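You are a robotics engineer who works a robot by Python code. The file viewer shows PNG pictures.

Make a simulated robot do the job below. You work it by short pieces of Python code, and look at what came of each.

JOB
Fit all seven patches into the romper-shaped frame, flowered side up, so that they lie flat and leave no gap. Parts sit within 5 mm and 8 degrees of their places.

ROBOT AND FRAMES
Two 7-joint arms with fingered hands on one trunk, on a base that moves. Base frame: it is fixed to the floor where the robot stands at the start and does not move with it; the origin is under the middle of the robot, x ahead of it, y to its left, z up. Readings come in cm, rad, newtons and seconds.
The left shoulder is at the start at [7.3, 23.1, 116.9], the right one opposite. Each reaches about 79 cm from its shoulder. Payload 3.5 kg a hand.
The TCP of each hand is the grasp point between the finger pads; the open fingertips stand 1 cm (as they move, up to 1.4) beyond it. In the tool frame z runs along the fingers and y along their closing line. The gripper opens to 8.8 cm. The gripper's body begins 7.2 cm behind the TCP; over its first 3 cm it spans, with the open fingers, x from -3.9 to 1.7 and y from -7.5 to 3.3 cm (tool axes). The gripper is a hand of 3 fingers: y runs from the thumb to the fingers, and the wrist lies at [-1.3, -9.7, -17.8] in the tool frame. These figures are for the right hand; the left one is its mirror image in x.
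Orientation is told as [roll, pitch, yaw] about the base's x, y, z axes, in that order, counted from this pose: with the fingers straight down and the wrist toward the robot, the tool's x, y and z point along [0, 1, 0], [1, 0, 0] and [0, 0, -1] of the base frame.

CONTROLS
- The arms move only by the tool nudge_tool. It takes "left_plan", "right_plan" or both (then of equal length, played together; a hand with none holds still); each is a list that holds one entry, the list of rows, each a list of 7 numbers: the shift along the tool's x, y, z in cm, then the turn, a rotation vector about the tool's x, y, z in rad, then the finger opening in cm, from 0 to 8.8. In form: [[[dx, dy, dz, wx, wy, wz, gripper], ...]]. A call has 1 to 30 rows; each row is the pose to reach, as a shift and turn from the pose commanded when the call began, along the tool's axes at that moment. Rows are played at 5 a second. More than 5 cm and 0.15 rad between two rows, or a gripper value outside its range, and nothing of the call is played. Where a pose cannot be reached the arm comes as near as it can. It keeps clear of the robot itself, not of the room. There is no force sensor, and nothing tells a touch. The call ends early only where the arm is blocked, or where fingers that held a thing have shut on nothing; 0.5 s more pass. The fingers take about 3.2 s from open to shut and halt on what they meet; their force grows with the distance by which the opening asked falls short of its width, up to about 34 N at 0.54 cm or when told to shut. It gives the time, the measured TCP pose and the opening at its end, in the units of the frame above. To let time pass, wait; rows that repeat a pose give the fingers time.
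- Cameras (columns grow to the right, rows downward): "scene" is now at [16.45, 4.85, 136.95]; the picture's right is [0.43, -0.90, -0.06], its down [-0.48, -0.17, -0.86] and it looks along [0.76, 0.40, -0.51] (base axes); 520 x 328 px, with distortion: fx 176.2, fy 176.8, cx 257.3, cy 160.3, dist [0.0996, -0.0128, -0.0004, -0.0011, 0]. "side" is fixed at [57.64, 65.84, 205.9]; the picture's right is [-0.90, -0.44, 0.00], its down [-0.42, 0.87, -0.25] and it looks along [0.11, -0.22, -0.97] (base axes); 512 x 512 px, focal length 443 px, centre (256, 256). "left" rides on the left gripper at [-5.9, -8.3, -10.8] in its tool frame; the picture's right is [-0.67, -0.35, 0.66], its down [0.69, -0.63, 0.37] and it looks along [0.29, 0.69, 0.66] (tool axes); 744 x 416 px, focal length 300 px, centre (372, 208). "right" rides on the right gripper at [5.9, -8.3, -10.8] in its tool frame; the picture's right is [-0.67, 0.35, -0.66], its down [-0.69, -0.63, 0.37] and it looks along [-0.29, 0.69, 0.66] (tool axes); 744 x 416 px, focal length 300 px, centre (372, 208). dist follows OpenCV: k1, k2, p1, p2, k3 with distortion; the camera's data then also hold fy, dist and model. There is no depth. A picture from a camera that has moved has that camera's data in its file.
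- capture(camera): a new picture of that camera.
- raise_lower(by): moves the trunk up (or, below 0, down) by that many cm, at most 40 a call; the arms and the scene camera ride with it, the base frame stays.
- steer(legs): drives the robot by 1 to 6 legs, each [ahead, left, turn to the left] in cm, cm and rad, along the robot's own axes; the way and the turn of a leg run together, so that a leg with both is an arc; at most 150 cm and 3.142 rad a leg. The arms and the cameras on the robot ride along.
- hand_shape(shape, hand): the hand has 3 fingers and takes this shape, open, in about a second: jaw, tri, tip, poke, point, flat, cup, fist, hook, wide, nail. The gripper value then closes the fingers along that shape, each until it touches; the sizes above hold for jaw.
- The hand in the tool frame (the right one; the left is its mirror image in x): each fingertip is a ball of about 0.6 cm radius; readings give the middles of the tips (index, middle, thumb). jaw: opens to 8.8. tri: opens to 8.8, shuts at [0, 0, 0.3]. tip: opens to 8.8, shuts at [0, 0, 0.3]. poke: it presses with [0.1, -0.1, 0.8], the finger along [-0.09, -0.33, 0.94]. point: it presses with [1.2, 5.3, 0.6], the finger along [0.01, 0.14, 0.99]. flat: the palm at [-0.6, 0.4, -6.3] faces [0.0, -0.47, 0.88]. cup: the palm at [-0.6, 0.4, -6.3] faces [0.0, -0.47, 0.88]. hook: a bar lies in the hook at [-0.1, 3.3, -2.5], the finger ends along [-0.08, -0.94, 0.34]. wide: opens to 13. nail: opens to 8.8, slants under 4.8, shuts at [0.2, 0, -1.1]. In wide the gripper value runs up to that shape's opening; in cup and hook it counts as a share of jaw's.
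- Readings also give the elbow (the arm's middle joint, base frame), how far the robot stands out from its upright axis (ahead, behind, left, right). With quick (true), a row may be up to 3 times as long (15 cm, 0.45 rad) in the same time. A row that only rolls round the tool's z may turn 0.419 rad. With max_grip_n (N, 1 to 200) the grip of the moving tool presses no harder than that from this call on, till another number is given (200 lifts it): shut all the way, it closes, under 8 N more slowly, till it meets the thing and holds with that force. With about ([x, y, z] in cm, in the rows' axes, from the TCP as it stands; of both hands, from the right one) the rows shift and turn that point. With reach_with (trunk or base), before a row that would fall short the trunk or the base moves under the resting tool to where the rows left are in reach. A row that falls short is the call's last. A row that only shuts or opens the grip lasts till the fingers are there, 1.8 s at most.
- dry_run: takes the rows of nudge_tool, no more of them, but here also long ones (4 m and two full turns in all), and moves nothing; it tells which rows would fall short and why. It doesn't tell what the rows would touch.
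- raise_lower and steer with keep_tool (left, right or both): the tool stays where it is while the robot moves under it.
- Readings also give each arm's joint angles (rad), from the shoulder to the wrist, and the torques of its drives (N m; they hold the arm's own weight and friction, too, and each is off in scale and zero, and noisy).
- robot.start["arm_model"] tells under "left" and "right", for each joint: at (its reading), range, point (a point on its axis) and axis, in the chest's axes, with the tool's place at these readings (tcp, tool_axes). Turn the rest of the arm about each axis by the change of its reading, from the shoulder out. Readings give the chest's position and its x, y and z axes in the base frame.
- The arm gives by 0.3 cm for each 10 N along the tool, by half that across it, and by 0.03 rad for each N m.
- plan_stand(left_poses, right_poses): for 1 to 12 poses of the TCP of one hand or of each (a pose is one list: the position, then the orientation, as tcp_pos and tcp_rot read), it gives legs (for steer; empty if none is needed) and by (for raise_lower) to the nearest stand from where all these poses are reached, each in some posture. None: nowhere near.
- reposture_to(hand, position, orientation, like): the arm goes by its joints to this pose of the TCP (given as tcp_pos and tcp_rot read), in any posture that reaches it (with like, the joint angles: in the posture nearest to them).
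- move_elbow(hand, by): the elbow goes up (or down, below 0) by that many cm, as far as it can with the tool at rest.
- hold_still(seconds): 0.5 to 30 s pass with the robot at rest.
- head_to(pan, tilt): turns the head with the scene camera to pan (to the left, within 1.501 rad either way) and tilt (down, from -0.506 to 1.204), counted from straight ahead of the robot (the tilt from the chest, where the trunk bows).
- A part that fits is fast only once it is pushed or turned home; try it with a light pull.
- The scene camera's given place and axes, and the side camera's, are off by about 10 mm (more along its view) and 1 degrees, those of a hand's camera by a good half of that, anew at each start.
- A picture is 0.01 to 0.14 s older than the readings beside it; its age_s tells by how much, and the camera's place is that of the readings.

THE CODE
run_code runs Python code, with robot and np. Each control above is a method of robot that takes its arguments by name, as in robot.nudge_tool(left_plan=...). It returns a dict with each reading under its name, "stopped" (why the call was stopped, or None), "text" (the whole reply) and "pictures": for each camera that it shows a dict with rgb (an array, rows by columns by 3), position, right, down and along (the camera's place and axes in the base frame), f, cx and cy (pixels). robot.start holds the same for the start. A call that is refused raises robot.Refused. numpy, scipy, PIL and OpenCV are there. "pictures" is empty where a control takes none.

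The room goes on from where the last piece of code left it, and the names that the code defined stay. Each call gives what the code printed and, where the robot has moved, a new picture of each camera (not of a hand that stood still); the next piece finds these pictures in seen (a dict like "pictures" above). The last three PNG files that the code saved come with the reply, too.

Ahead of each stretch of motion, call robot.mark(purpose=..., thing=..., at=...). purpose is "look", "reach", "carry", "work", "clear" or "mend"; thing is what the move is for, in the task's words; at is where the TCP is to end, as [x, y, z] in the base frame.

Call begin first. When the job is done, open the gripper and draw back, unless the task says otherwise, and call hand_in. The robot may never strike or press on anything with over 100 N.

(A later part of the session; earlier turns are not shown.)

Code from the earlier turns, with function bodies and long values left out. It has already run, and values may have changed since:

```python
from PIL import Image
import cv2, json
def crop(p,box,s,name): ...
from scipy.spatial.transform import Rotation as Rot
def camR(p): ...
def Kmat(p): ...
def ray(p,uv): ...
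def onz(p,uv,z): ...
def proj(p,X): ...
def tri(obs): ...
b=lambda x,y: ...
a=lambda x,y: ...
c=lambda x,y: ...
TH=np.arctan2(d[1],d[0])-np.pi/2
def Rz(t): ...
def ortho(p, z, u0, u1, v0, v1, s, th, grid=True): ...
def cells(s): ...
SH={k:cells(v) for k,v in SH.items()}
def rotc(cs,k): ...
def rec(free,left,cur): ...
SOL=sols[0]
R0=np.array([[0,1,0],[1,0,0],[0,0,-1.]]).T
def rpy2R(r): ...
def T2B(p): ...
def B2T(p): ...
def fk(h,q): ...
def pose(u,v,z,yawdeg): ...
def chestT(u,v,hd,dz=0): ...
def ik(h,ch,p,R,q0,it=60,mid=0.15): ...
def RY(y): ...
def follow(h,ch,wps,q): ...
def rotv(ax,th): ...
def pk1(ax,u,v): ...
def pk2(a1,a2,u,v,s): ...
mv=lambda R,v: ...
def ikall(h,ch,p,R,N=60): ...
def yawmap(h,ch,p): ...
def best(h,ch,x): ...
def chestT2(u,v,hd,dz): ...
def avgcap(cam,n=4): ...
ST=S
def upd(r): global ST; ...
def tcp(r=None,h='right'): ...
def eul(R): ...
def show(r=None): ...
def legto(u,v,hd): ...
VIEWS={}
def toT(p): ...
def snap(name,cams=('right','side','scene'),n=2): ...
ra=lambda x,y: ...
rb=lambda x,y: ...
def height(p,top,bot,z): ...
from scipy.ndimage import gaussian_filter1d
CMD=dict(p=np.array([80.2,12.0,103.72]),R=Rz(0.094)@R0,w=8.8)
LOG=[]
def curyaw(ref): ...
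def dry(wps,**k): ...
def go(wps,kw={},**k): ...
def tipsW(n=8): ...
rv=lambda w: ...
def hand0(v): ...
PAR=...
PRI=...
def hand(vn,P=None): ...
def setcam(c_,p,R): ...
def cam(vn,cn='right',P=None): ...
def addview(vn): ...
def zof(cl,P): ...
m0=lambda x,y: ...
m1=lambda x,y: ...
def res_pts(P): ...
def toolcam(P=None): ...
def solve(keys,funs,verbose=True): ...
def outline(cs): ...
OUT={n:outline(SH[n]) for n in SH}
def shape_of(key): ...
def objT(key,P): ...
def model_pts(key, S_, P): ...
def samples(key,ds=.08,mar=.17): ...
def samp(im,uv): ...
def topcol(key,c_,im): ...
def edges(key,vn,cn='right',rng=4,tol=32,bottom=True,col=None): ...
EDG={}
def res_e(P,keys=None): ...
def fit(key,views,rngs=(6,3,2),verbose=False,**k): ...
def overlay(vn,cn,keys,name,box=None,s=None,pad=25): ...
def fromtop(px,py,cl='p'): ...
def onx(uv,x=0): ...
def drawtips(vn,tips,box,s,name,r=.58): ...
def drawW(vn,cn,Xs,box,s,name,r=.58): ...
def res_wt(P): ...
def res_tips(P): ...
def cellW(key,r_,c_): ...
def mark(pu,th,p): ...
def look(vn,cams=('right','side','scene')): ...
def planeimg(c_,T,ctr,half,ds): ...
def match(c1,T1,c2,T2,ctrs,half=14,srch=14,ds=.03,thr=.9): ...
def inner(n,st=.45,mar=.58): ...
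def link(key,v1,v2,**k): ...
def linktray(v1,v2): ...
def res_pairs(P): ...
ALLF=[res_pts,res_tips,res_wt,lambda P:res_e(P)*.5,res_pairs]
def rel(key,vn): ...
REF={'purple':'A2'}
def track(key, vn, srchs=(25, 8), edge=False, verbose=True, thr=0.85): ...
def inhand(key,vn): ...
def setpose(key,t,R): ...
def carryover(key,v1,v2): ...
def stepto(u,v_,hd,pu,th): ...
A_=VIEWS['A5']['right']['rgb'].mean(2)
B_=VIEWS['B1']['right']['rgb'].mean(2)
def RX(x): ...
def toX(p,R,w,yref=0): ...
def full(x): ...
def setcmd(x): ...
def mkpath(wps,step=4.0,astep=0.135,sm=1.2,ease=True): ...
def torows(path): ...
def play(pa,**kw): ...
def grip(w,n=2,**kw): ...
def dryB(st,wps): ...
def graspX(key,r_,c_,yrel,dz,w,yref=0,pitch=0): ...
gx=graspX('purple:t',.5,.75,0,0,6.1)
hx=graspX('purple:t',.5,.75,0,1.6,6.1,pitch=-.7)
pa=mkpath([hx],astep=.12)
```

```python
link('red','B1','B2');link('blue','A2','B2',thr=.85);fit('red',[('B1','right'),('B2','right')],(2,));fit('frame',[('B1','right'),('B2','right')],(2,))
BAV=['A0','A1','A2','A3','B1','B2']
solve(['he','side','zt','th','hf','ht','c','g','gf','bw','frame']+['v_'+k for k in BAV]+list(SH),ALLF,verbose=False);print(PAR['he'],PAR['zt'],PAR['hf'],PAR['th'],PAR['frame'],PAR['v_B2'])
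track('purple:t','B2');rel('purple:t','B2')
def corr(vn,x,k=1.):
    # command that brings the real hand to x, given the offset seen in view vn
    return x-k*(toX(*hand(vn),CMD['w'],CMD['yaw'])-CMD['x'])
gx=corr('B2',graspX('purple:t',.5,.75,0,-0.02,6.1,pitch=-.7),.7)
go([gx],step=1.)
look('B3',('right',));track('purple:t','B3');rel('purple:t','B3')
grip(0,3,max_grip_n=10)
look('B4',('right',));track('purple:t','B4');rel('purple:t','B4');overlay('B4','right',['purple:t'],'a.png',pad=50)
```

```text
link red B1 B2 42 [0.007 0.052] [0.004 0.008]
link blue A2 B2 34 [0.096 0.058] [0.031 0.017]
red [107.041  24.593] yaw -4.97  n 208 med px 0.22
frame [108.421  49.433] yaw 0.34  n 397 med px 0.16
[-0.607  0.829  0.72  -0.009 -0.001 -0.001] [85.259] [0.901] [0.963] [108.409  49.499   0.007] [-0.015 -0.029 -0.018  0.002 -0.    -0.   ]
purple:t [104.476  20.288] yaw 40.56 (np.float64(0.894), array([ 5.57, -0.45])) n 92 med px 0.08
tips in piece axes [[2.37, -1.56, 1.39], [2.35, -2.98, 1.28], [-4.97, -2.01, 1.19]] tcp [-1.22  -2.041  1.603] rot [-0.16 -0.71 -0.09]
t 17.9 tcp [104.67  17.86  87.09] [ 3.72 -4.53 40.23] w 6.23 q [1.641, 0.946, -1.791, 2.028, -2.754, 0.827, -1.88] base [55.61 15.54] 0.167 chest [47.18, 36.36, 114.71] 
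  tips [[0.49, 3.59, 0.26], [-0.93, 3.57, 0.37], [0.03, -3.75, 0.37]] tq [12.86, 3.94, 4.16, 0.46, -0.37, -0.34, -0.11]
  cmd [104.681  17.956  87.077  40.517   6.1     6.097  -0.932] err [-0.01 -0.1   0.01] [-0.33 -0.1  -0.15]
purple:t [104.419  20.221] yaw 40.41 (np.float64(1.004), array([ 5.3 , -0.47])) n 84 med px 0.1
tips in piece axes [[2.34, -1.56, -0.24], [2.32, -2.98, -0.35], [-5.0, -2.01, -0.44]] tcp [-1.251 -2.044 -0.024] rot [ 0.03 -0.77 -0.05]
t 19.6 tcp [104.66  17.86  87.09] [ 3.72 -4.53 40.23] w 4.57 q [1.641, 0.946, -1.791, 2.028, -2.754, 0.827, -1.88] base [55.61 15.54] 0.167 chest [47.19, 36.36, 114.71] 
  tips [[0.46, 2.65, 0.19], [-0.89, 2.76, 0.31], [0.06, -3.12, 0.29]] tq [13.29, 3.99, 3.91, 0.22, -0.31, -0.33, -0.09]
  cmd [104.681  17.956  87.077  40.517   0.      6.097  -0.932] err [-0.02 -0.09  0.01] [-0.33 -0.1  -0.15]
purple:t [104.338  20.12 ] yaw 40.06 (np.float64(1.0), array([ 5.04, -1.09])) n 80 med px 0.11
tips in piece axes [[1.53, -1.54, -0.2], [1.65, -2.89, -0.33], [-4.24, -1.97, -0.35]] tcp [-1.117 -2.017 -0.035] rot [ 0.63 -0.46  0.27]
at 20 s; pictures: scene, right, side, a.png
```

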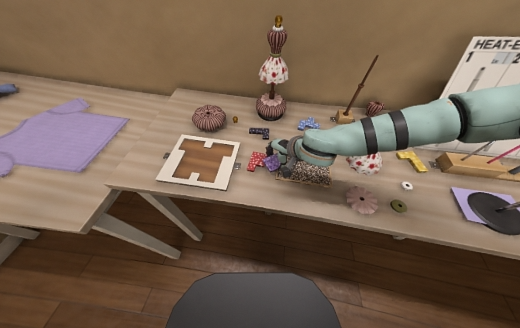

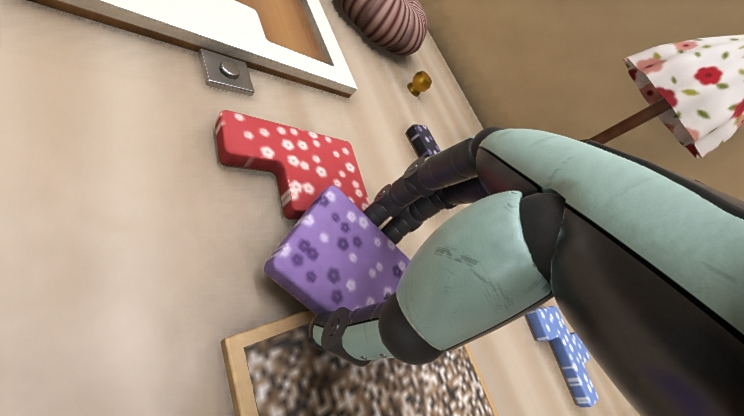

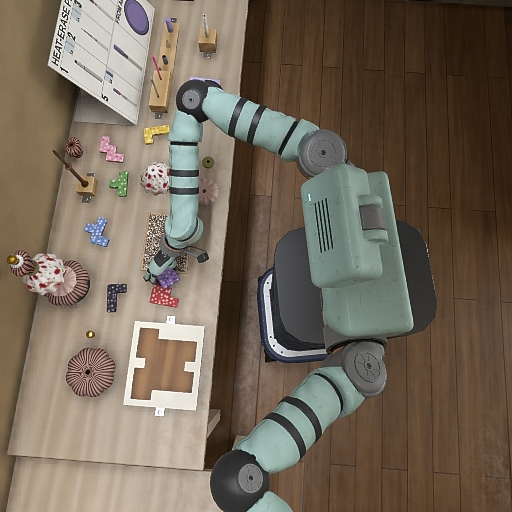

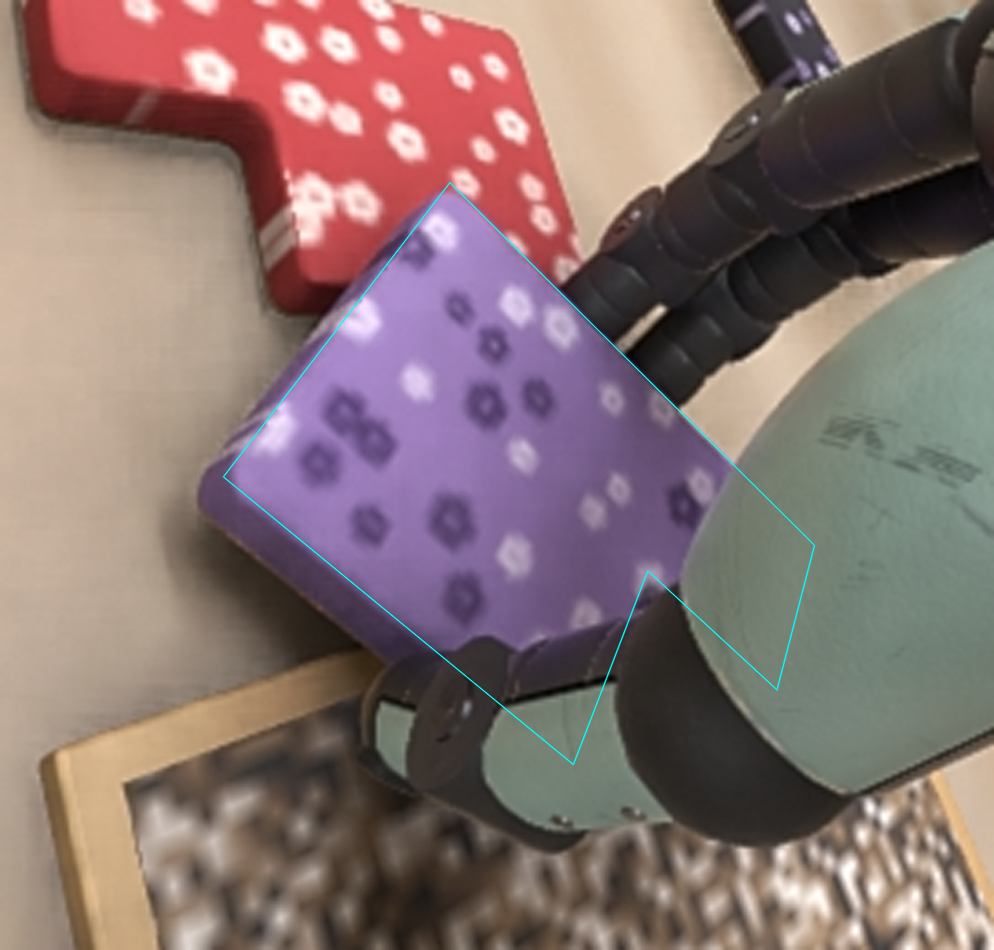

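```python
x=CMD['x'];w=[x+[0,0,2,0,0,0,0],(102.5,25,89.3,24,0,2,0),(99.8,36,88.7,-5,0,0,-.5)]
dry(w,step=3.,astep=.11)
mark('carry','purple patch',w[-1]);go(w,step=3.,astep=.11,sm=.8)
look('B5');carryover('purple:t','B4','B5');track('purple:t','B5');rel('purple:t','B5');overlay('B5','right',['purple:t','fin','fout'],'a.png',box=(0,0,744,416))
```

```text
10 rows: every row is in reach
right fingertips at the last pose, as now bent (base frame): [[81.8, 71.7, 88.4], [82.2, 70.4, 88.4], [76.4, 69.6, 88.3]]
t 22.2 tcp [99.77 35.88 88.76] [ 0.   -0.46 -4.98] w 4.42 q [1.922, 0.108, -1.745, 1.435, -2.47, 1.644, -1.527] base [55.61 15.54] 0.167 chest [47.21, 36.5, 114.75] 
  tips [[0.46, 2.65, 0.19], [-0.89, 2.76, 0.31], [0.0, -3.09, 0.16]] tq [12.98, 5.43, 4.17, -0.84, -0.45, -0.22, -0.13]
  cmd [99.8 36.  88.7 -5.   0.   0.  -0.5] err [-0.03 -0.12  0.06] [-0.04  0.04  0.02]
purple:t [101.16   37.864] yaw -5.11 (np.float64(2.599), array([-0.6 ,  0.57])) n 84 med px 0.1
tips in piece axes [[1.53, -1.57, -0.2], [1.64, -2.92, -0.34], [-4.21, -2.04, -0.27]] tcp [-1.124 -2.04  -0.062] rot [ 0.67 -0.92  0.09]
at 22 s; pictures: scene, right, side, a.png
```

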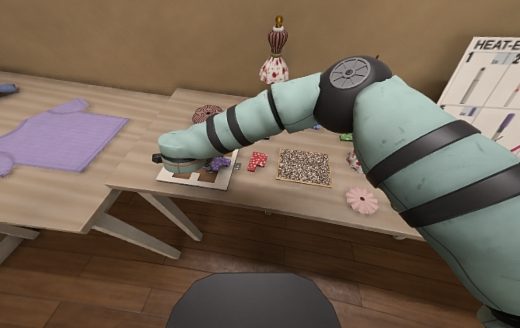

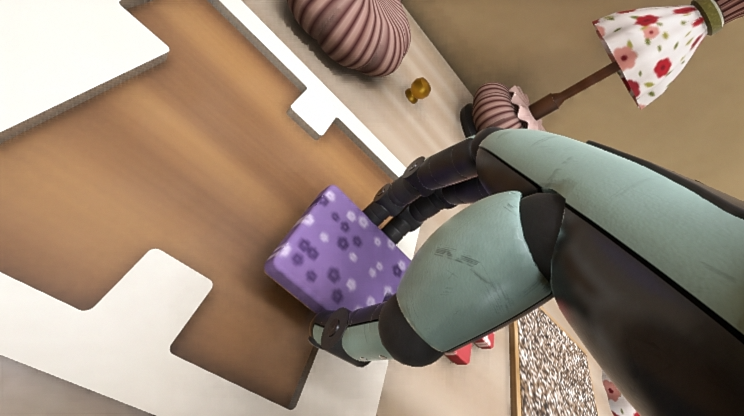

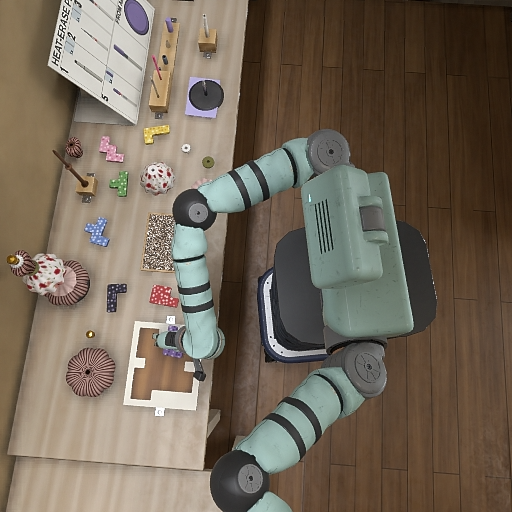

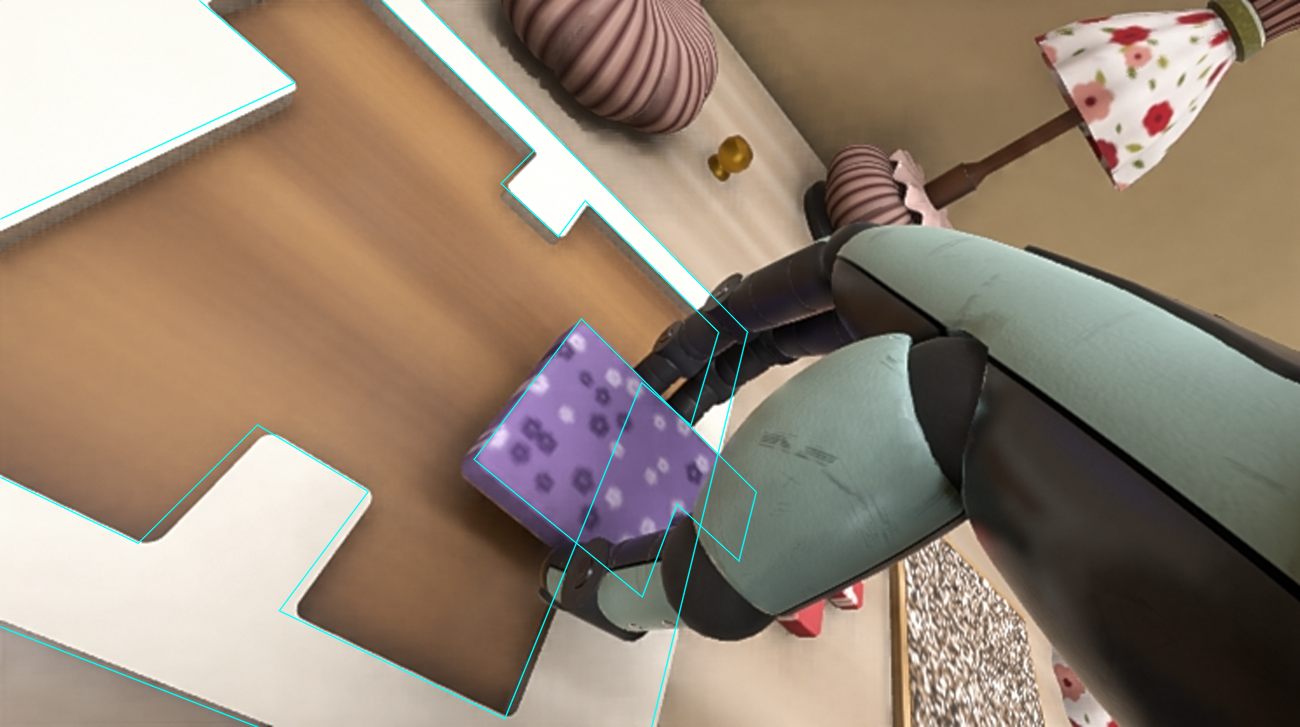

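```python
fr=PAR['frame'].copy();fit('frame',[('B5','right')],(8,3,2),tol=45);PAR['frame']=fr
BAV.append('B5')
def BA(extra=()):
    solve(['he','side','zt','th','hf','ht','c','g','gf','bw','frame']+['v_'+k for k in BAV]+list(SH)+list(extra),ALLF,verbose=False);print({k:PAR[k].round(4).tolist() for k in['he','zt','hf','th','c','g','gf','bw','frame','v_'+BAV[-1]]+list(extra)})
BA();E=EDG['fin','B5','right'];r_=res_e(PAR,[('fin','B5','right')])*.4;print({int(i):r_[E[:,5]==i].mean().round(2).item() for i in set(E[:,5])})
def stepto(u,v_,hd,pu,th):
    b0=ST['robot x, y, heading'];lg,at=legto(u,v_,hd);robot.mark(purpose=pu,thing=th,at=at);r=upd(robot.steer(legs=[lg]));b1=ST['robot x, y, heading'];d=b1[2]-b0[2]
    setcmd(toX(B2T([b1[0],b1[1],0])+Rz(d)@(CMD['p']-B2T([b0[0],b0[1],0])),Rz(d)@CMD['R'],CMD['w'],CMD['yaw']));show();print(CMD['x'])
    if r['stopped']: raise RuntimeError(r['stopped'])
track('purple:t','B5')
stepto(65,23,.26,'carry','purple patch')
```

```text
frame [108.427  49.343] yaw 0.52  n 336 med px 0.15
{'he': [-0.5509, 0.8149, 0.7104, -0.0109, 0.0011, -0.0004], 'zt': [85.3048], 'hf': [0.8997], 'th': [0.9615], 'c': [2.5967], 'g': [0.1027], 'gf': [0.0449], 'bw': [1.6188], 'frame': [108.42, 49.4057, 0.0059], 'v_B5': [-0.0368, 0.086, 0.0297, -0.0006, -0.0005, -0.001]}
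{0: -0.09, 1: 0.11, 2: 0.46, 3: 0.27, 4: 0.15, 5: -0.05, 10: -0.16, 11: -0.17, 12: -0.08, 13: -0.03, 14: -0.16}
purple:t [101.097  37.976] yaw -5.29 (np.float64(2.621), array([-0.66,  0.53])) n 84 med px 0.1
t 24.0 tcp [107.15  47.23  88.81] [ 0.   -0.46  0.29] w 4.42 q [1.922, 0.11, -1.745, 1.438, -2.471, 1.642, -1.525] base [64.83 22.89] 0.262 chest [53.09, 46.9, 114.83] 
  tips [[0.46, 2.65, 0.19], [-0.89, 2.76, 0.31], [0.0, -3.09, 0.16]] tq [13.69, 5.43, 3.74, -0.87, -0.44, -0.11, -0.08]
[106.884  47.453  88.7     0.443   0.      0.047  -0.498]
at 24 s; pictures: scene, right, left, side
```

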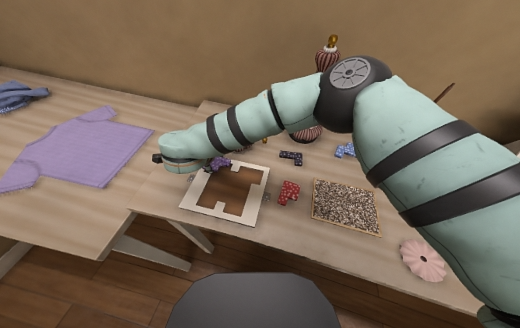

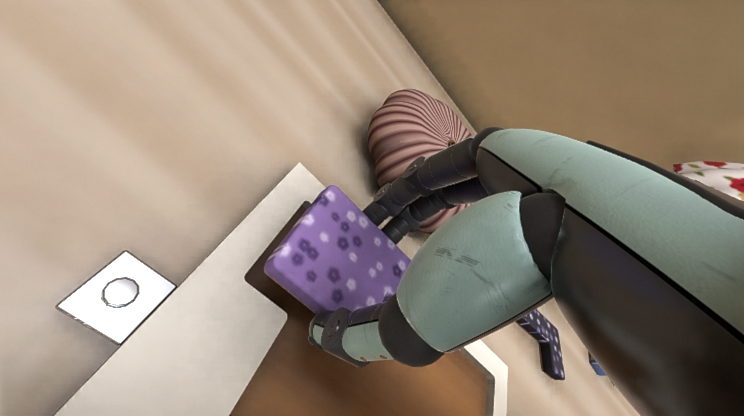

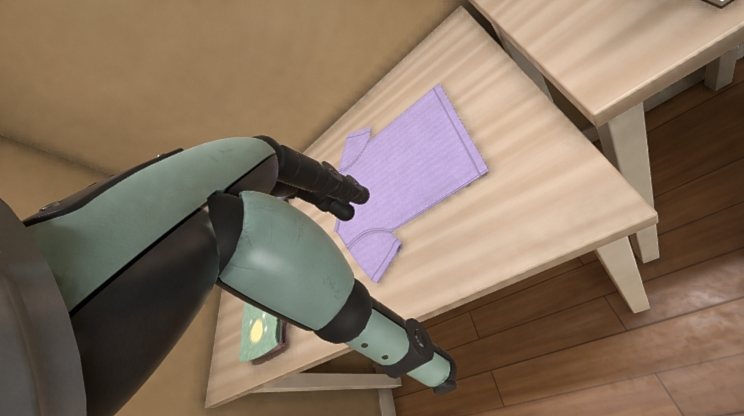

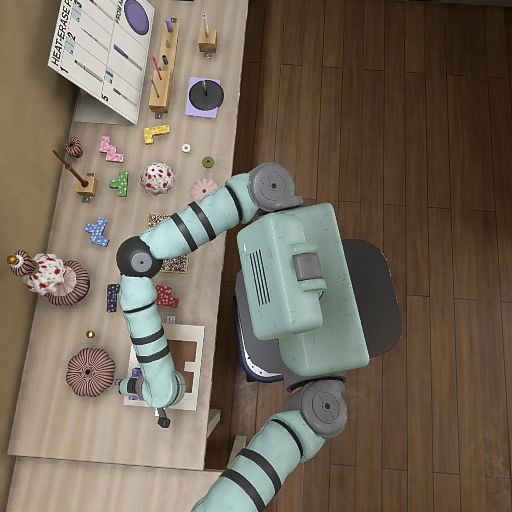

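```python
HANDPOLY=np.array([(744,205),(650,172),(560,132),(480,122),(415,150),(355,205),(352,240),(385,252),(405,240),(412,250),(385,285),(320,298),(298,330),(298,365),(360,382),(440,368),(552,305),(645,416),(744,416)],np.int32)
def setmask(vn,keys):
    c_=cam(vn);m=np.zeros((416,744),np.uint8);cv2.fillPoly(m,[HANDPOLY],1)
    tp=proj(toolcam(),VIEWS[vn]['st']['right_fingertips'])
    for t,o,r_ in zip(tp,[(470,150),(480,190),(400,320)],(17,17,27)):cv2.line(m,tuple(t.astype(int).tolist()),o,1,2*r_)
    for key in keys:
        V,O,N=OUT[shape_of(key)]
        for lev in np.linspace(0,.4 if ':in' in key else 1,6):cv2.fillPoly(m,[proj(c_,model_pts(key,np.c_[V,O,np.full(len(V),lev)],PAR)).round().astype(np.int32)],1)
    VIEWS[vn]['right']['mask']=cv2.dilate(m,np.ones((5,5),np.uint8))
def fedges(key,vn,rng):
    c_=cam(vn);im=c_['rgb'].astype(float);S_=samples(key,ds=.08,mar=.2);t,R=objT(key,PAR)
    N=(-1 if key=='fin' else 1)*np.c_[S_[:,2:4],np.zeros(len(S_))]@R.T;X=model_pts(key,S_,PAR)
    uv=proj(c_,X);tg=proj(c_,X+.01*np.cross(R[:,2],N))-uv;n=np.c_[tg[:,1],-tg[:,0]];n/=np.linalg.norm(n,axis=1)[:,None];n*=np.sign(((proj(c_,X+.01*N)-uv)*n).sum(1))[:,None]
    ts=np.arange(-rng-3,rng+3.01,.25);out=[]
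    for i in range(len(S_)):
        L_=uv[i]+ts[:,None]*n[i]
        if (X[i]-c_['position'])@c_['along']<1 or (L_<1).any() or (L_>[743,415]).any() or c_['mask'][int(uv[i,1]),int(uv[i,0])]:continue
        if key=='fout' and abs(S_[i,0]+2.5)<.7:continue
        pr=samp(im,L_);g=np.linalg.norm(gaussian_filter1d(pr,2,axis=0,order=1),axis=1)*4;bj=None
        for j in range(12,len(ts)-12):
            if g[j]>=g[j-1] and g[j]>g[j+1] and g[j]>10:
                ci,co=pr[j-8],pr[j+8];sc_=g[j]/(1+(ts[j]/rng*1.5)**2)
                if (ci.max()-ci.min())/ci.max()<.17 and ci.mean()>95 and co.sum()<ci.sum()-25 and(bj is None or sc_>bj[1]):bj=(j,sc_)
        if bj:
            j=bj[0];d=ts[j]+.125*(g[j-1]-g[j+1])/(g[j-1]-2*g[j]+g[j+1]);out.append([*S_[i],*(uv[i]+d*n[i]),*n[i]])
    return np.array(out) if out else None
PLACED=[]
def locate(vn,held=None,prev=None,rngs=(8,3,2)):
    ks=[('fin',vn,'right'),('fout',vn,'right')]
    if held:
        carryover(held,prev,vn);m=track(held,vn,verbose=False)
        if m is None: raise RuntimeError('held patch not found')
        ih=inhand(held,vn)
    for rg in rngs:
        setmask(vn,([held] if held else [])+PLACED)
        for k in ks:EDG[k]=fedges(k[0],vn,rg)
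        solve(['v_'+vn],[lambda P:res_e(P,ks)*(.5 if rg<4 else .2)],verbose=False)
        if held:p,Rh=hand(vn);setpose(held,p+Rh@ih[0],Rh@ih[1])
    r_=res_e(PAR,ks)*.4;print('view',vn,PAR['v_'+vn][:3],np.degrees(PAR['v_'+vn][3:]).round(2),'n',len(r_),'med px',np.median(abs(r_)).round(2))
def goal(n,bias=(0,0),lift=0):
    k,o,_=SOL[n];t,R=objT('fin',PAR);t=t+R@np.r_[np.array(o)*PAR['c'][0]+bias,0];t[2]=zof('p',PAR)+PAR['fl'][0]+lift;return t,R@Rz(k*np.pi/2)
def off(key,bias=(0,0)):
    n=shape_of(key);t,R=objT(key,PAR);tg,Rg=goal(n,bias);m=np.r_[np.mean(SH[n],0)*2.6,-.5];d=t+R@m-tg-Rg@m;w=np.degrees(Rot.from_matrix(R@Rg.T).as_rotvec());print(key,'off',d.round(3),'turn',w.round(2));return d,w
def placeX(key,vn,lift,bias=(0,0),yref=None):
    t,R=inhand(key,vn);tg,Rg=goal(shape_of(key),bias,lift);Rh=Rg@R.T;return toX(tg-Rh@t,Rh,CMD['w'],CMD['yaw'] if yref is None else yref)
look('C0');print(VIEWS['C0']['right']['position'],toT(seen['right'])['position']);PRI['v_C0']=(np.zeros(6),np.array([.3]*3+[.004]*3))
locate('C0','purple:t','B5');off('purple:t');rel('purple:t','C0');overlay('C0','right',['purple:t','fin','fout'],'a.png',box=(40,120,560,416))
print(toX(*hand('C0'),0),CMD['x'],(tipsW(4)-CMD['p'])@CMD['R'])
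```

```text
[98.757 53.349 99.66 ] [98.757 53.349 99.66 ]
view C0 [ 0.051  0.049 -0.086] [ 0.14 -0.03  0.01] n 110 med px 0.09
purple:t off [-0.136  0.088  2.287] turn [-0.56  0.42 -0.28]
tips in piece axes [[1.56, -1.59, -0.24], [1.67, -2.94, -0.37], [-4.18, -2.07, -0.3]] tcp [-1.094 -2.063 -0.093] rot [ 0.7  -0.9   0.25]
[107.205  47.428  88.761   0.315   0.      0.149  -0.476] [106.884  47.453  88.7     0.443   0.      0.047  -0.498] [[ 0.417  2.989  0.251]
 [-0.985  2.983  0.25 ]
 [-0.07  -2.827  0.15 ]]
at 24 s; pictures: scene, side, a.png
```

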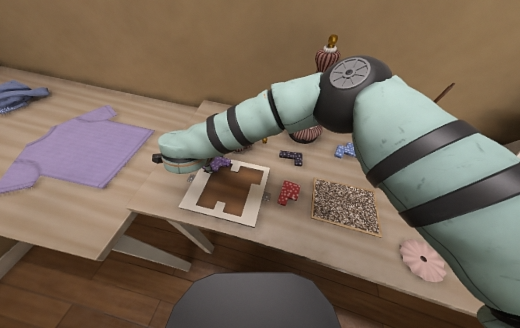

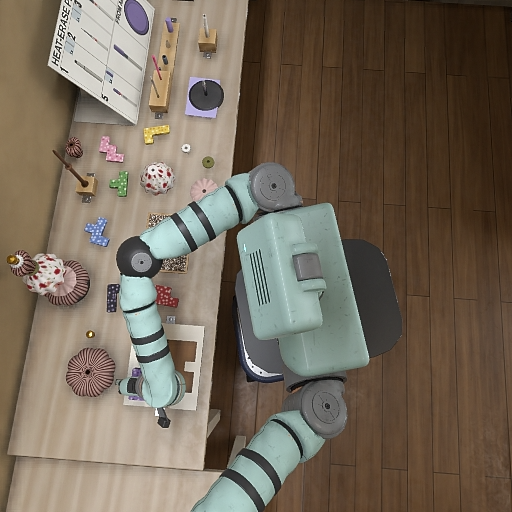

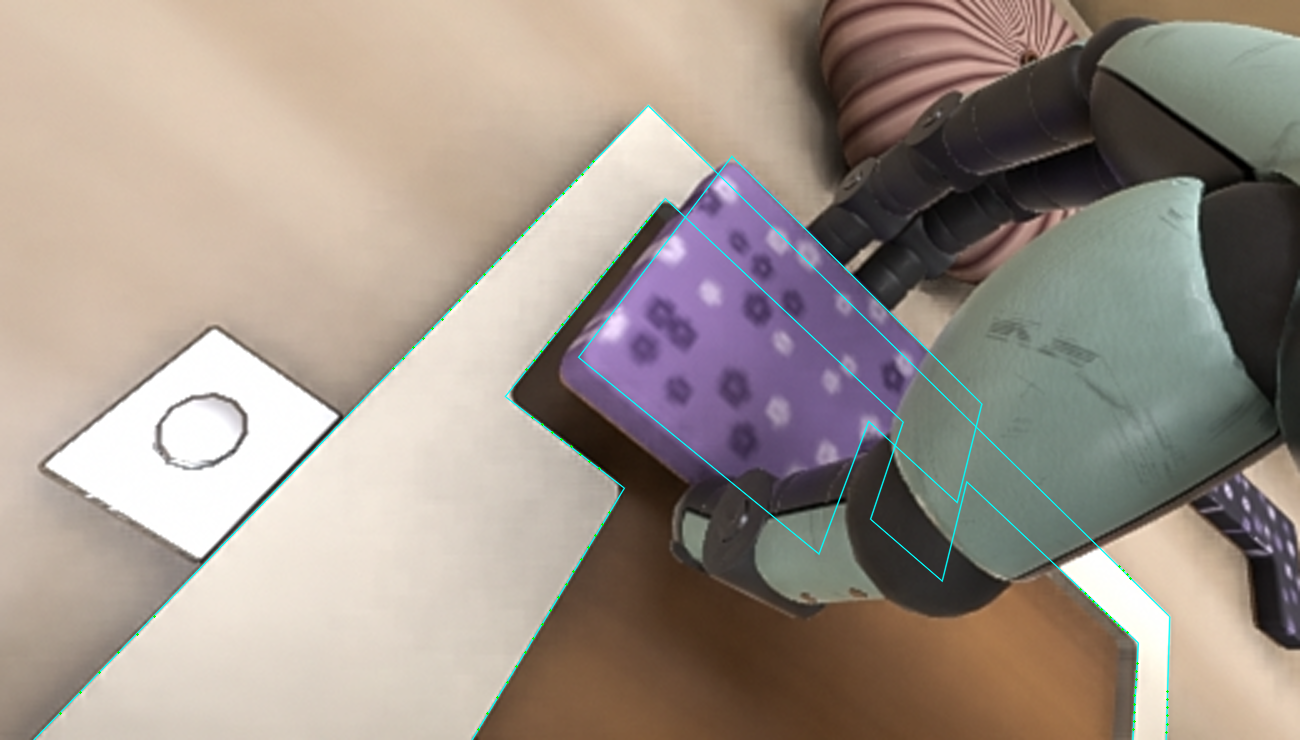

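```python
x=corr('C0',placeX('purple:t','C0',.85));x[0]+=.12
mark('carry','purple patch',placeX('purple:t','C0',.45));go([x],step=1.)
look('C1');locate('C1','purple:t','C0');off('purple:t');rel('purple:t','C1');overlay('C1','right',['purple:t','fin','fout'],'a.png',box=(180,130,460,400))
```

```text
t 25.2 tcp [107.33  47.34  87.25] [ 0.52 -0.8   0.35] w 4.42 q [1.892, 0.099, -1.766, 1.428, -2.496, 1.62, -1.496] base [64.81 22.86] 0.262 chest [53.0, 46.89, 114.74] 
  tips [[0.46, 2.65, 0.19], [-0.89, 2.76, 0.31], [0.0, -3.09, 0.16]] tq [13.49, 5.03, 3.72, -0.78, -0.4, -0.17, -0.06]
  cmd [107.138  47.361  87.263   0.722   0.      0.613  -0.911] err [ 0.19 -0.02 -0.01] [-0.09  0.12 -0.37]
view C1 [-0.035 -0.018 -0.065] [ 0.08  0.02 -0.03] n 121 med px 0.14
purple:t off [ 0.029 -0.089  0.82 ] turn [-0.14  0.2  -0.34]
tips in piece axes [[1.56, -1.59, -0.24], [1.68, -2.94, -0.38], [-4.18, -2.08, -0.31]] tcp [-1.089 -2.065 -0.098] rot [ 0.72 -0.91  0.27]
at 25 s; pictures: scene, right, side, a.png
```

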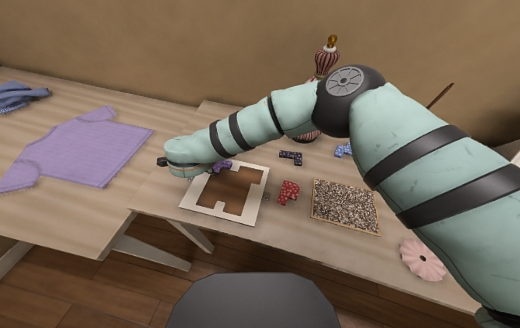

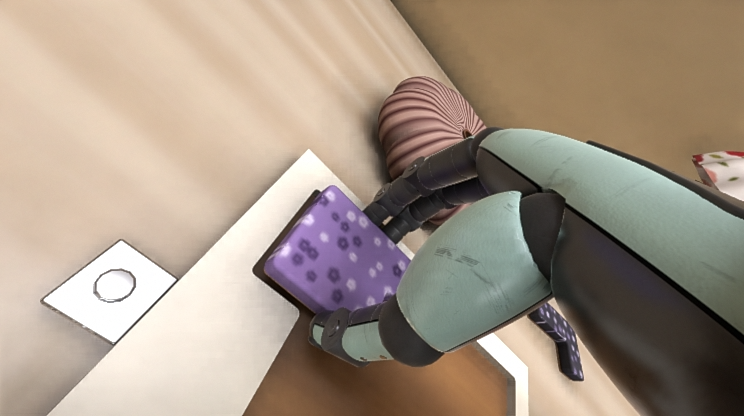

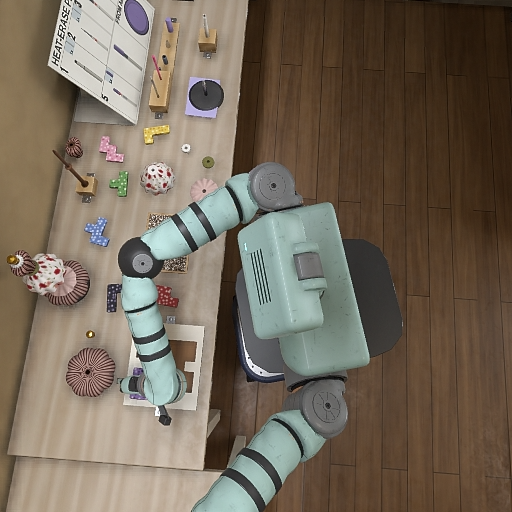

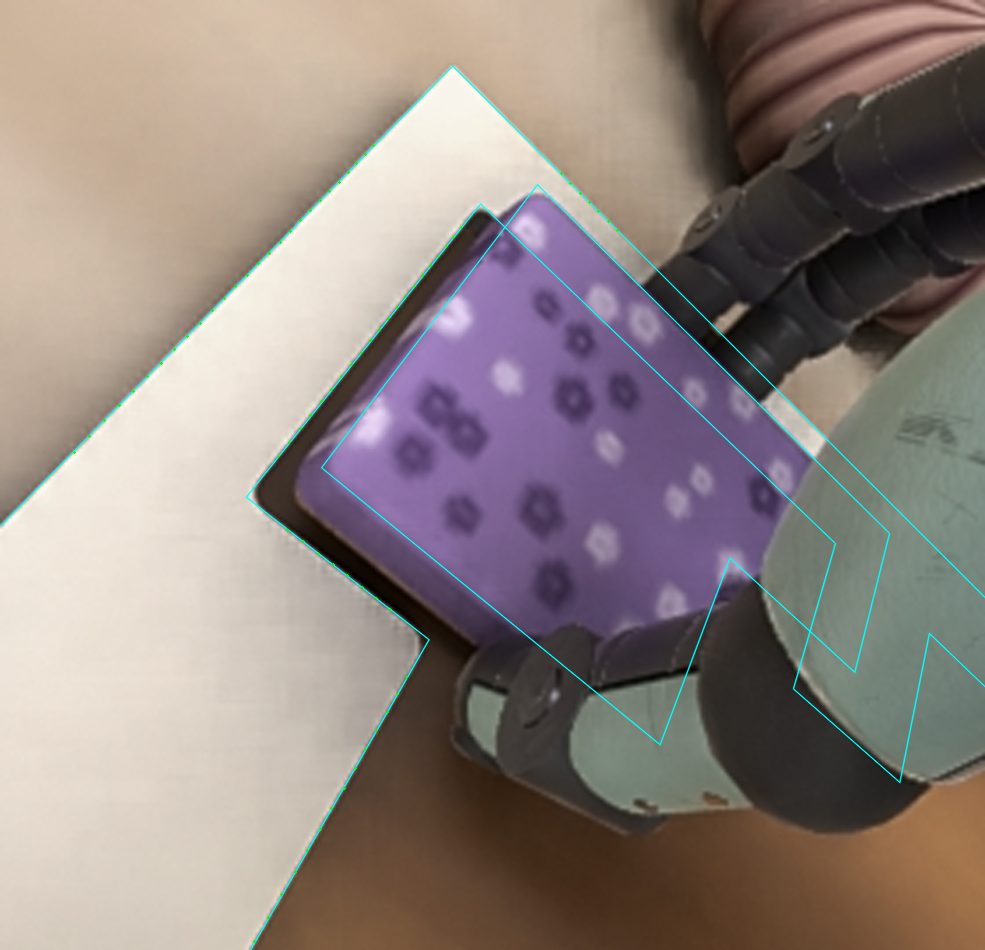

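```python
x=corr('C1',placeX('purple:t','C1',.42));x0=CMD['x'].copy();x1=x.copy();x1[2]=x0[2]-.12
play([x1,(x1+x)/2,x])
look('C2');locate('C2','purple:t','C1');off('purple:t');rel('purple:t','C2');overlay('C2','right',['purple:t','fin','fout'],'a.png',box=(180,130,460,400))
```

```text
t 25.9 tcp [107.24  47.33  87.02] [ 0.63 -1.32  0.81] w 4.44 q [1.89, 0.094, -1.773, 1.426, -2.506, 1.614, -1.491] base [64.81 22.86] 0.262 chest [52.98, 46.87, 114.75] 
  tips [[0.46, 2.65, 0.19], [-0.89, 2.76, 0.31], [0.0, -3.09, 0.16]] tq [12.19, 4.25, 3.24, -1.01, -0.08, -0.24, -0.13]
  cmd [107.107  47.448  86.862   1.065   0.      0.756  -1.102] err [ 0.13 -0.11  0.16] [-0.1  -0.2  -0.25]
view C2 [-0.019 -0.018 -0.023] [0.03 0.01 0.02] n 120 med px 0.09
purple:t off [ 0.03  -0.006  0.604] turn [-0.46 -0.43  0.15]
tips in piece axes [[1.57, -1.59, -0.24], [1.69, -2.94, -0.39], [-4.17, -2.08, -0.31]] tcp [-1.084 -2.067 -0.101] rot [ 1.14 -0.85  0.3 ]
at 26 s; pictures: scene, side, a.png
```

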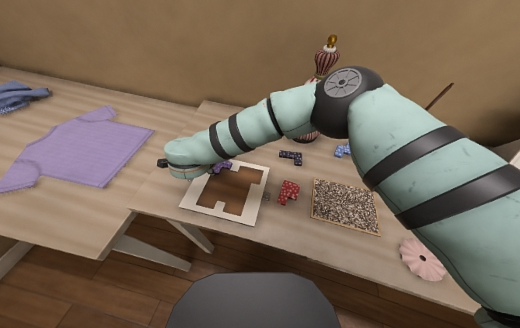

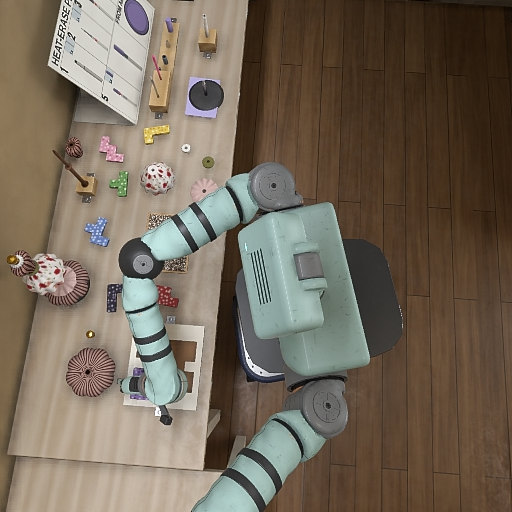

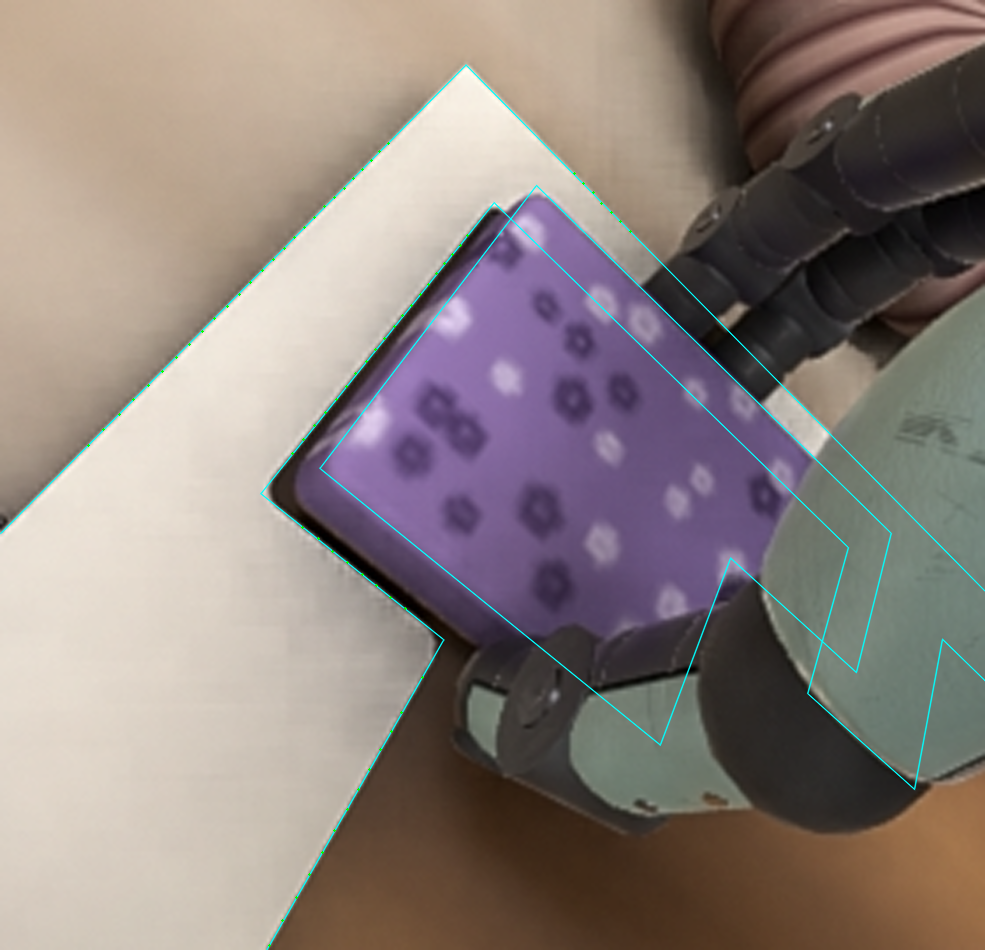

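```python
x=CMD['x'].copy();x[2]+=.12;x[4]=5.8
mark('clear','purple patch',x)
play([x,x,x])
look('C3');PAR['purple:in']=np.r_[goal('purple')[0][:2],PAR['frame'][2],0,0,0];PLACED=['purple:in'];locate('C3');track('purple:in','C3');off('purple:in');rel('purple:in','C3');overlay('C3','right',['purple:in','fin','fout'],'a.png',box=(180,130,460,400))
```

```text
t 27.0 tcp [107.23  47.33  87.05] [ 0.63 -1.2   0.81] w 5.89 q [1.89, 0.094, -1.772, 1.426, -2.505, 1.614, -1.492] base [64.81 22.86] 0.262 chest [52.99, 46.88, 114.74] 
  tips [[0.59, 3.52, 0.4], [-0.91, 3.34, 0.29], [0.01, -3.73, 0.26]] tq [13.34, 5.13, 3.82, -1.04, -0.38, -0.17, -0.11]
  cmd [107.107  47.448  86.982   1.065   5.8     0.756  -1.102] err [ 0.12 -0.12  0.07] [-0.1  -0.09 -0.25]
view C3 [-0.015 -0.014 -0.022] [ 0.02  0.01 -0.01] n 115 med px 0.09
purple:in [108.416  49.314] yaw 0.79 (np.float64(0.195), array([0.1 , 0.04])) n 87 med px 0.09
purple:in off [ 0.012 -0.098  0.195] turn [0.1  0.04 0.45]
tips in piece axes [[2.45, -1.38, 0.02], [2.27, -2.88, 0.11], [-4.8, -1.96, 0.0]] tcp [-1.075 -1.969  0.341] rot [ 0.56 -1.2  -0.02]
at 27 s; pictures: scene, right, side, a.png
```

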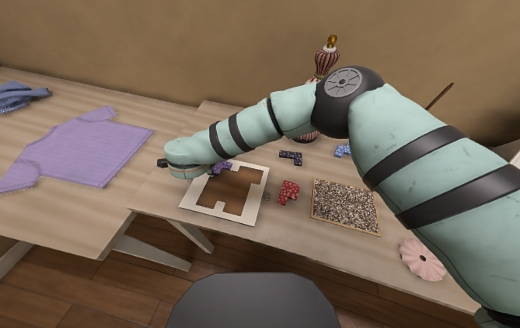

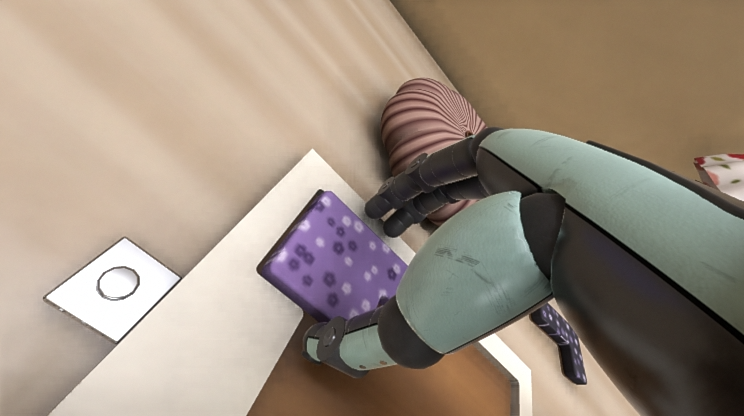

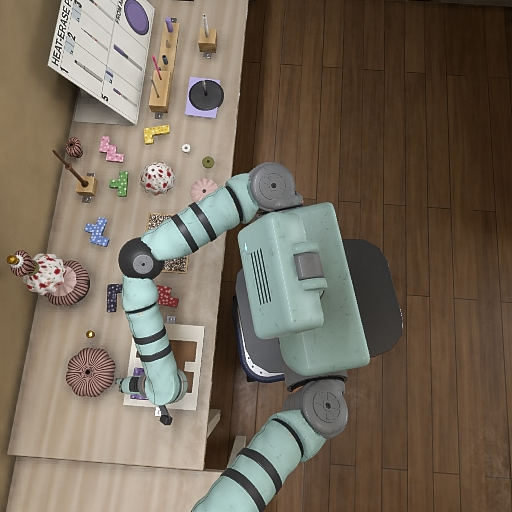

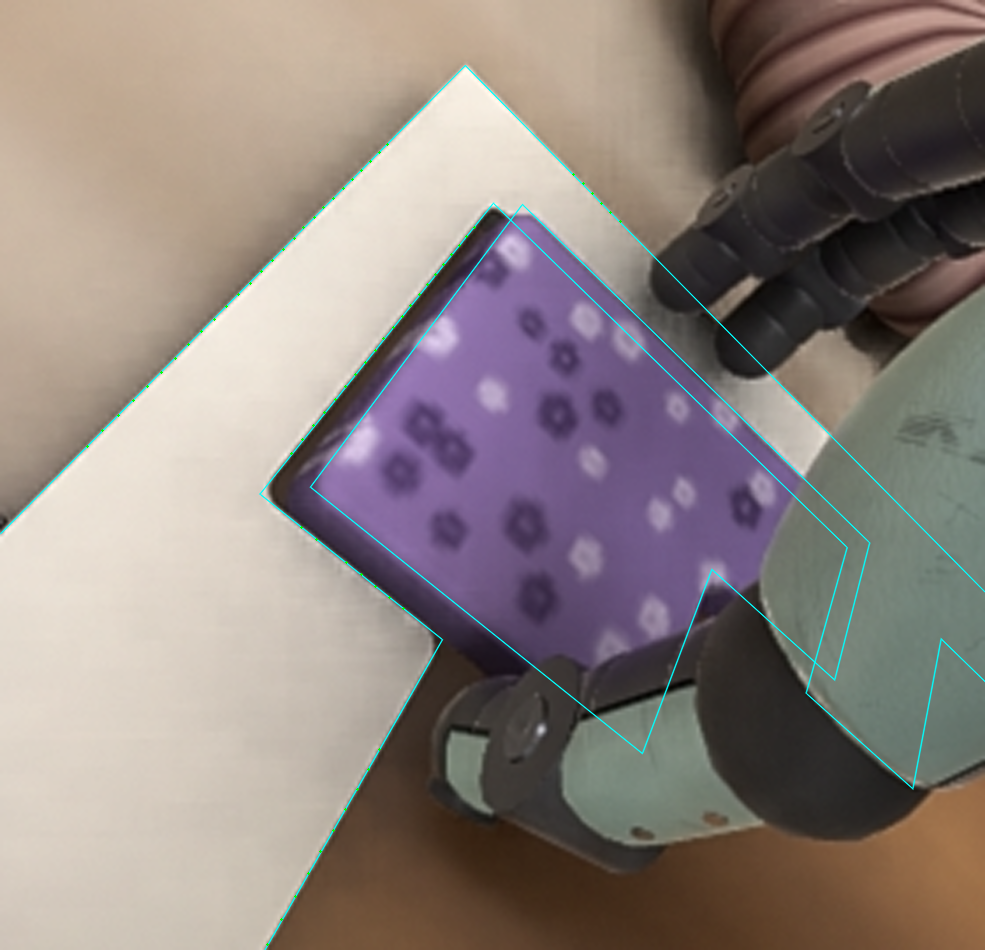

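```python
def wall(vn,key,a_,b_,nrm):
    c_=cam(vn);hs=np.arange(.4,-1.4,-.01);ts=np.linspace(0,1,300)[:,None];S_=np.c_[np.array(a_)*(1-ts)+np.array(b_)*ts,np.tile(nrm,(300,1)),0*ts]
    X=model_pts(key,S_,PAR)[None]+hs[:,None,None]*[0,0,1];im=samp(c_['rgb'].astype(float),proj(c_,X).reshape(len(hs),300,2));pr=im.mean(1);g=np.linalg.norm(gaussian_filter1d(pr,2,axis=0,order=1),axis=1)
    print(vn,key,[(round(float(hs[j]),2),round(float(g[j]),1)) for j in range(1,len(hs)-1) if g[j]>g[j-1] and g[j]>g[j+1] and g[j]>1]);return im
ims=[wall('B2','fout',(0,-6.5),(-1.5,-6.5),(0,-1)),wall('B2','fout',(-3.5,-6.5),(-5,-6.5),(0,-1)),wall('B5','fin',(-1.8,-.5),(-3.8,-.5),(0,1)),wall('B5','fin',(.5,0),(.5,-1.8),(1,0)),wall('C3','fin',(.3,-6.5),(-.3,-6.5),(0,-1))]
Image.fromarray(np.hstack(ims).astype(np.uint8)).resize((1200,540)).save('a.png')
```

```text
B2 fout [(-0.01, 17.9), (-0.63, 8.4), (-1.04, 9.5), (-1.34, 1.1)]
B2 fout [(-0.0, 24.0), (-0.62, 11.0), (-1.04, 10.8), (-1.34, 2.5)]
B5 fin [(0.01, 22.2), (-0.57, 2.3)]
B5 fin [(-0.01, 19.9), (-0.59, 2.7), (-1.11, 1.1)]
C3 fin [(0.13, 1.0), (0.03, 18.6), (-0.6, 2.0)]
at 27 s; pictures: a.png
```

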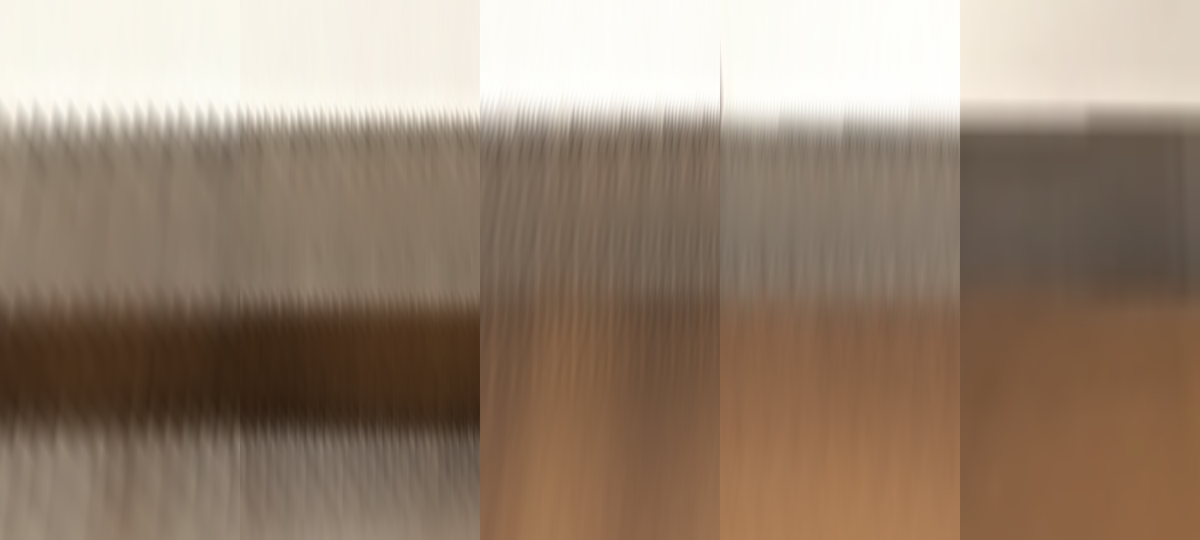

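```python
def zof(cl,P): return P['zt'][0]+{'p':P['tp'][0],'f':P['hf'][0],'t':P['ht'][0],'0':0}[cl]
PAR.update(tp=np.array([1.2]),zt=np.array([85.07]),hf=np.array([1.]),fl=np.array([.4]),ht=np.array([.68]));PRI.update(hf=(1.,.02),ht=(.65,.2))
BAV+=['C1','C2','C3'];BA(['ht']);print({k:PAR['v_'+k].round(3).tolist() for k in BAV})
track('purple:in','C3');off('purple:in')
def resync(vns):
    # re-centre my record of the commanded pose on where the hand really is
    setcmd(toX(*hand(vns),CMD['w'],CMD['yaw']))
setcmd(CMD['x']+[.13,-.07,0,-.15,0,0,0])
hx=graspX('navy',0,1.1,0,2.2,3.7);x=CMD['x']
w=[x+[0,0,2.2,0,0,0,0],(109,38,90,3,3.7),hx+[0,0,1.5,0,0,0,0],hx];dry(w)
mark('reach','navy patch',graspX('navy',0,1.1,0,0,3.7));go(w,sm=.7)
look('N0');overlay('N0','right',['navy'],'a.png',pad=50)
```

```text
{'he': [-0.5568, 0.8181, 0.7178, -0.0107, 0.0011, -0.0005], 'zt': [85.1205], 'hf': [1.0792], 'th': [0.9622], 'c': [2.5966], 'g': [0.1084], 'gf': [0.0456], 'bw': [1.6158], 'frame': [108.4262, 49.4039, 0.0061], 'v_C3': [-0.0117, -0.0143, -0.0262, 0.0002, 0.0002, -0.0001], 'ht': [0.7044]}
{'A0': [0.046, -0.007, -0.025, -0.001, -0.001, -0.001], 'A1': [-0.008, 0.002, 0.063, -0.0, 0.0, 0.001], 'A2': [0.006, 0.001, 0.043, -0.001, 0.001, 0.001], 'A3': [-0.005, 0.001, -0.001, 0.001, 0.0, -0.001], 'B1': [0.003, -0.043, 0.035, 0.001, -0.0, 0.001], 'B2': [-0.003, -0.039, 0.003, 0.0, -0.001, -0.0], 'B5': [-0.031, 0.087, 0.029, -0.0, -0.0, -0.001], 'C1': [-0.031, -0.018, -0.069, 0.001, 0.0, -0.0], 'C2': [-0.016, -0.019, -0.027, 0.0, 0.0, 0.0], 'C3': [-0.012, -0.014, -0.026, 0.0, 0.0, -0.0]}
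purple:in [108.409  49.32 ] yaw 0.78 (np.float64(0.051), array([0.09, 0.06])) n 87 med px 0.09
purple:in off [-0.002 -0.091  0.051] turn [0.09 0.06 0.43]
9 rows: every row is in reach
right fingertips at the last pose, as now bent (base frame): [[103.8, 69.4, 88.1], [104.4, 68.1, 88.2], [97.8, 65.4, 88.3]]
t 29.4 tcp [118.71  24.78  88.8 ] [-0.29  0.23  6.94] w 3.62 q [1.815, 0.878, -1.904, 1.953, -2.628, 1.286, -1.592] base [64.81 22.86] 0.262 chest [53.08, 46.76, 114.94] 
  tips [[0.56, 2.39, 0.39], [-0.93, 2.44, 0.25], [-0.04, -2.57, 0.11]] tq [14.21, 4.25, 3.7, -0.3, -0.43, -0.04, -0.07]
  cmd [118.576  24.984  88.52    7.147   3.7     0.      0.   ] err [ 0.13 -0.2   0.28] [-0.31  0.19 -0.21]
at 29 s; pictures: scene, right, side, a.png
```

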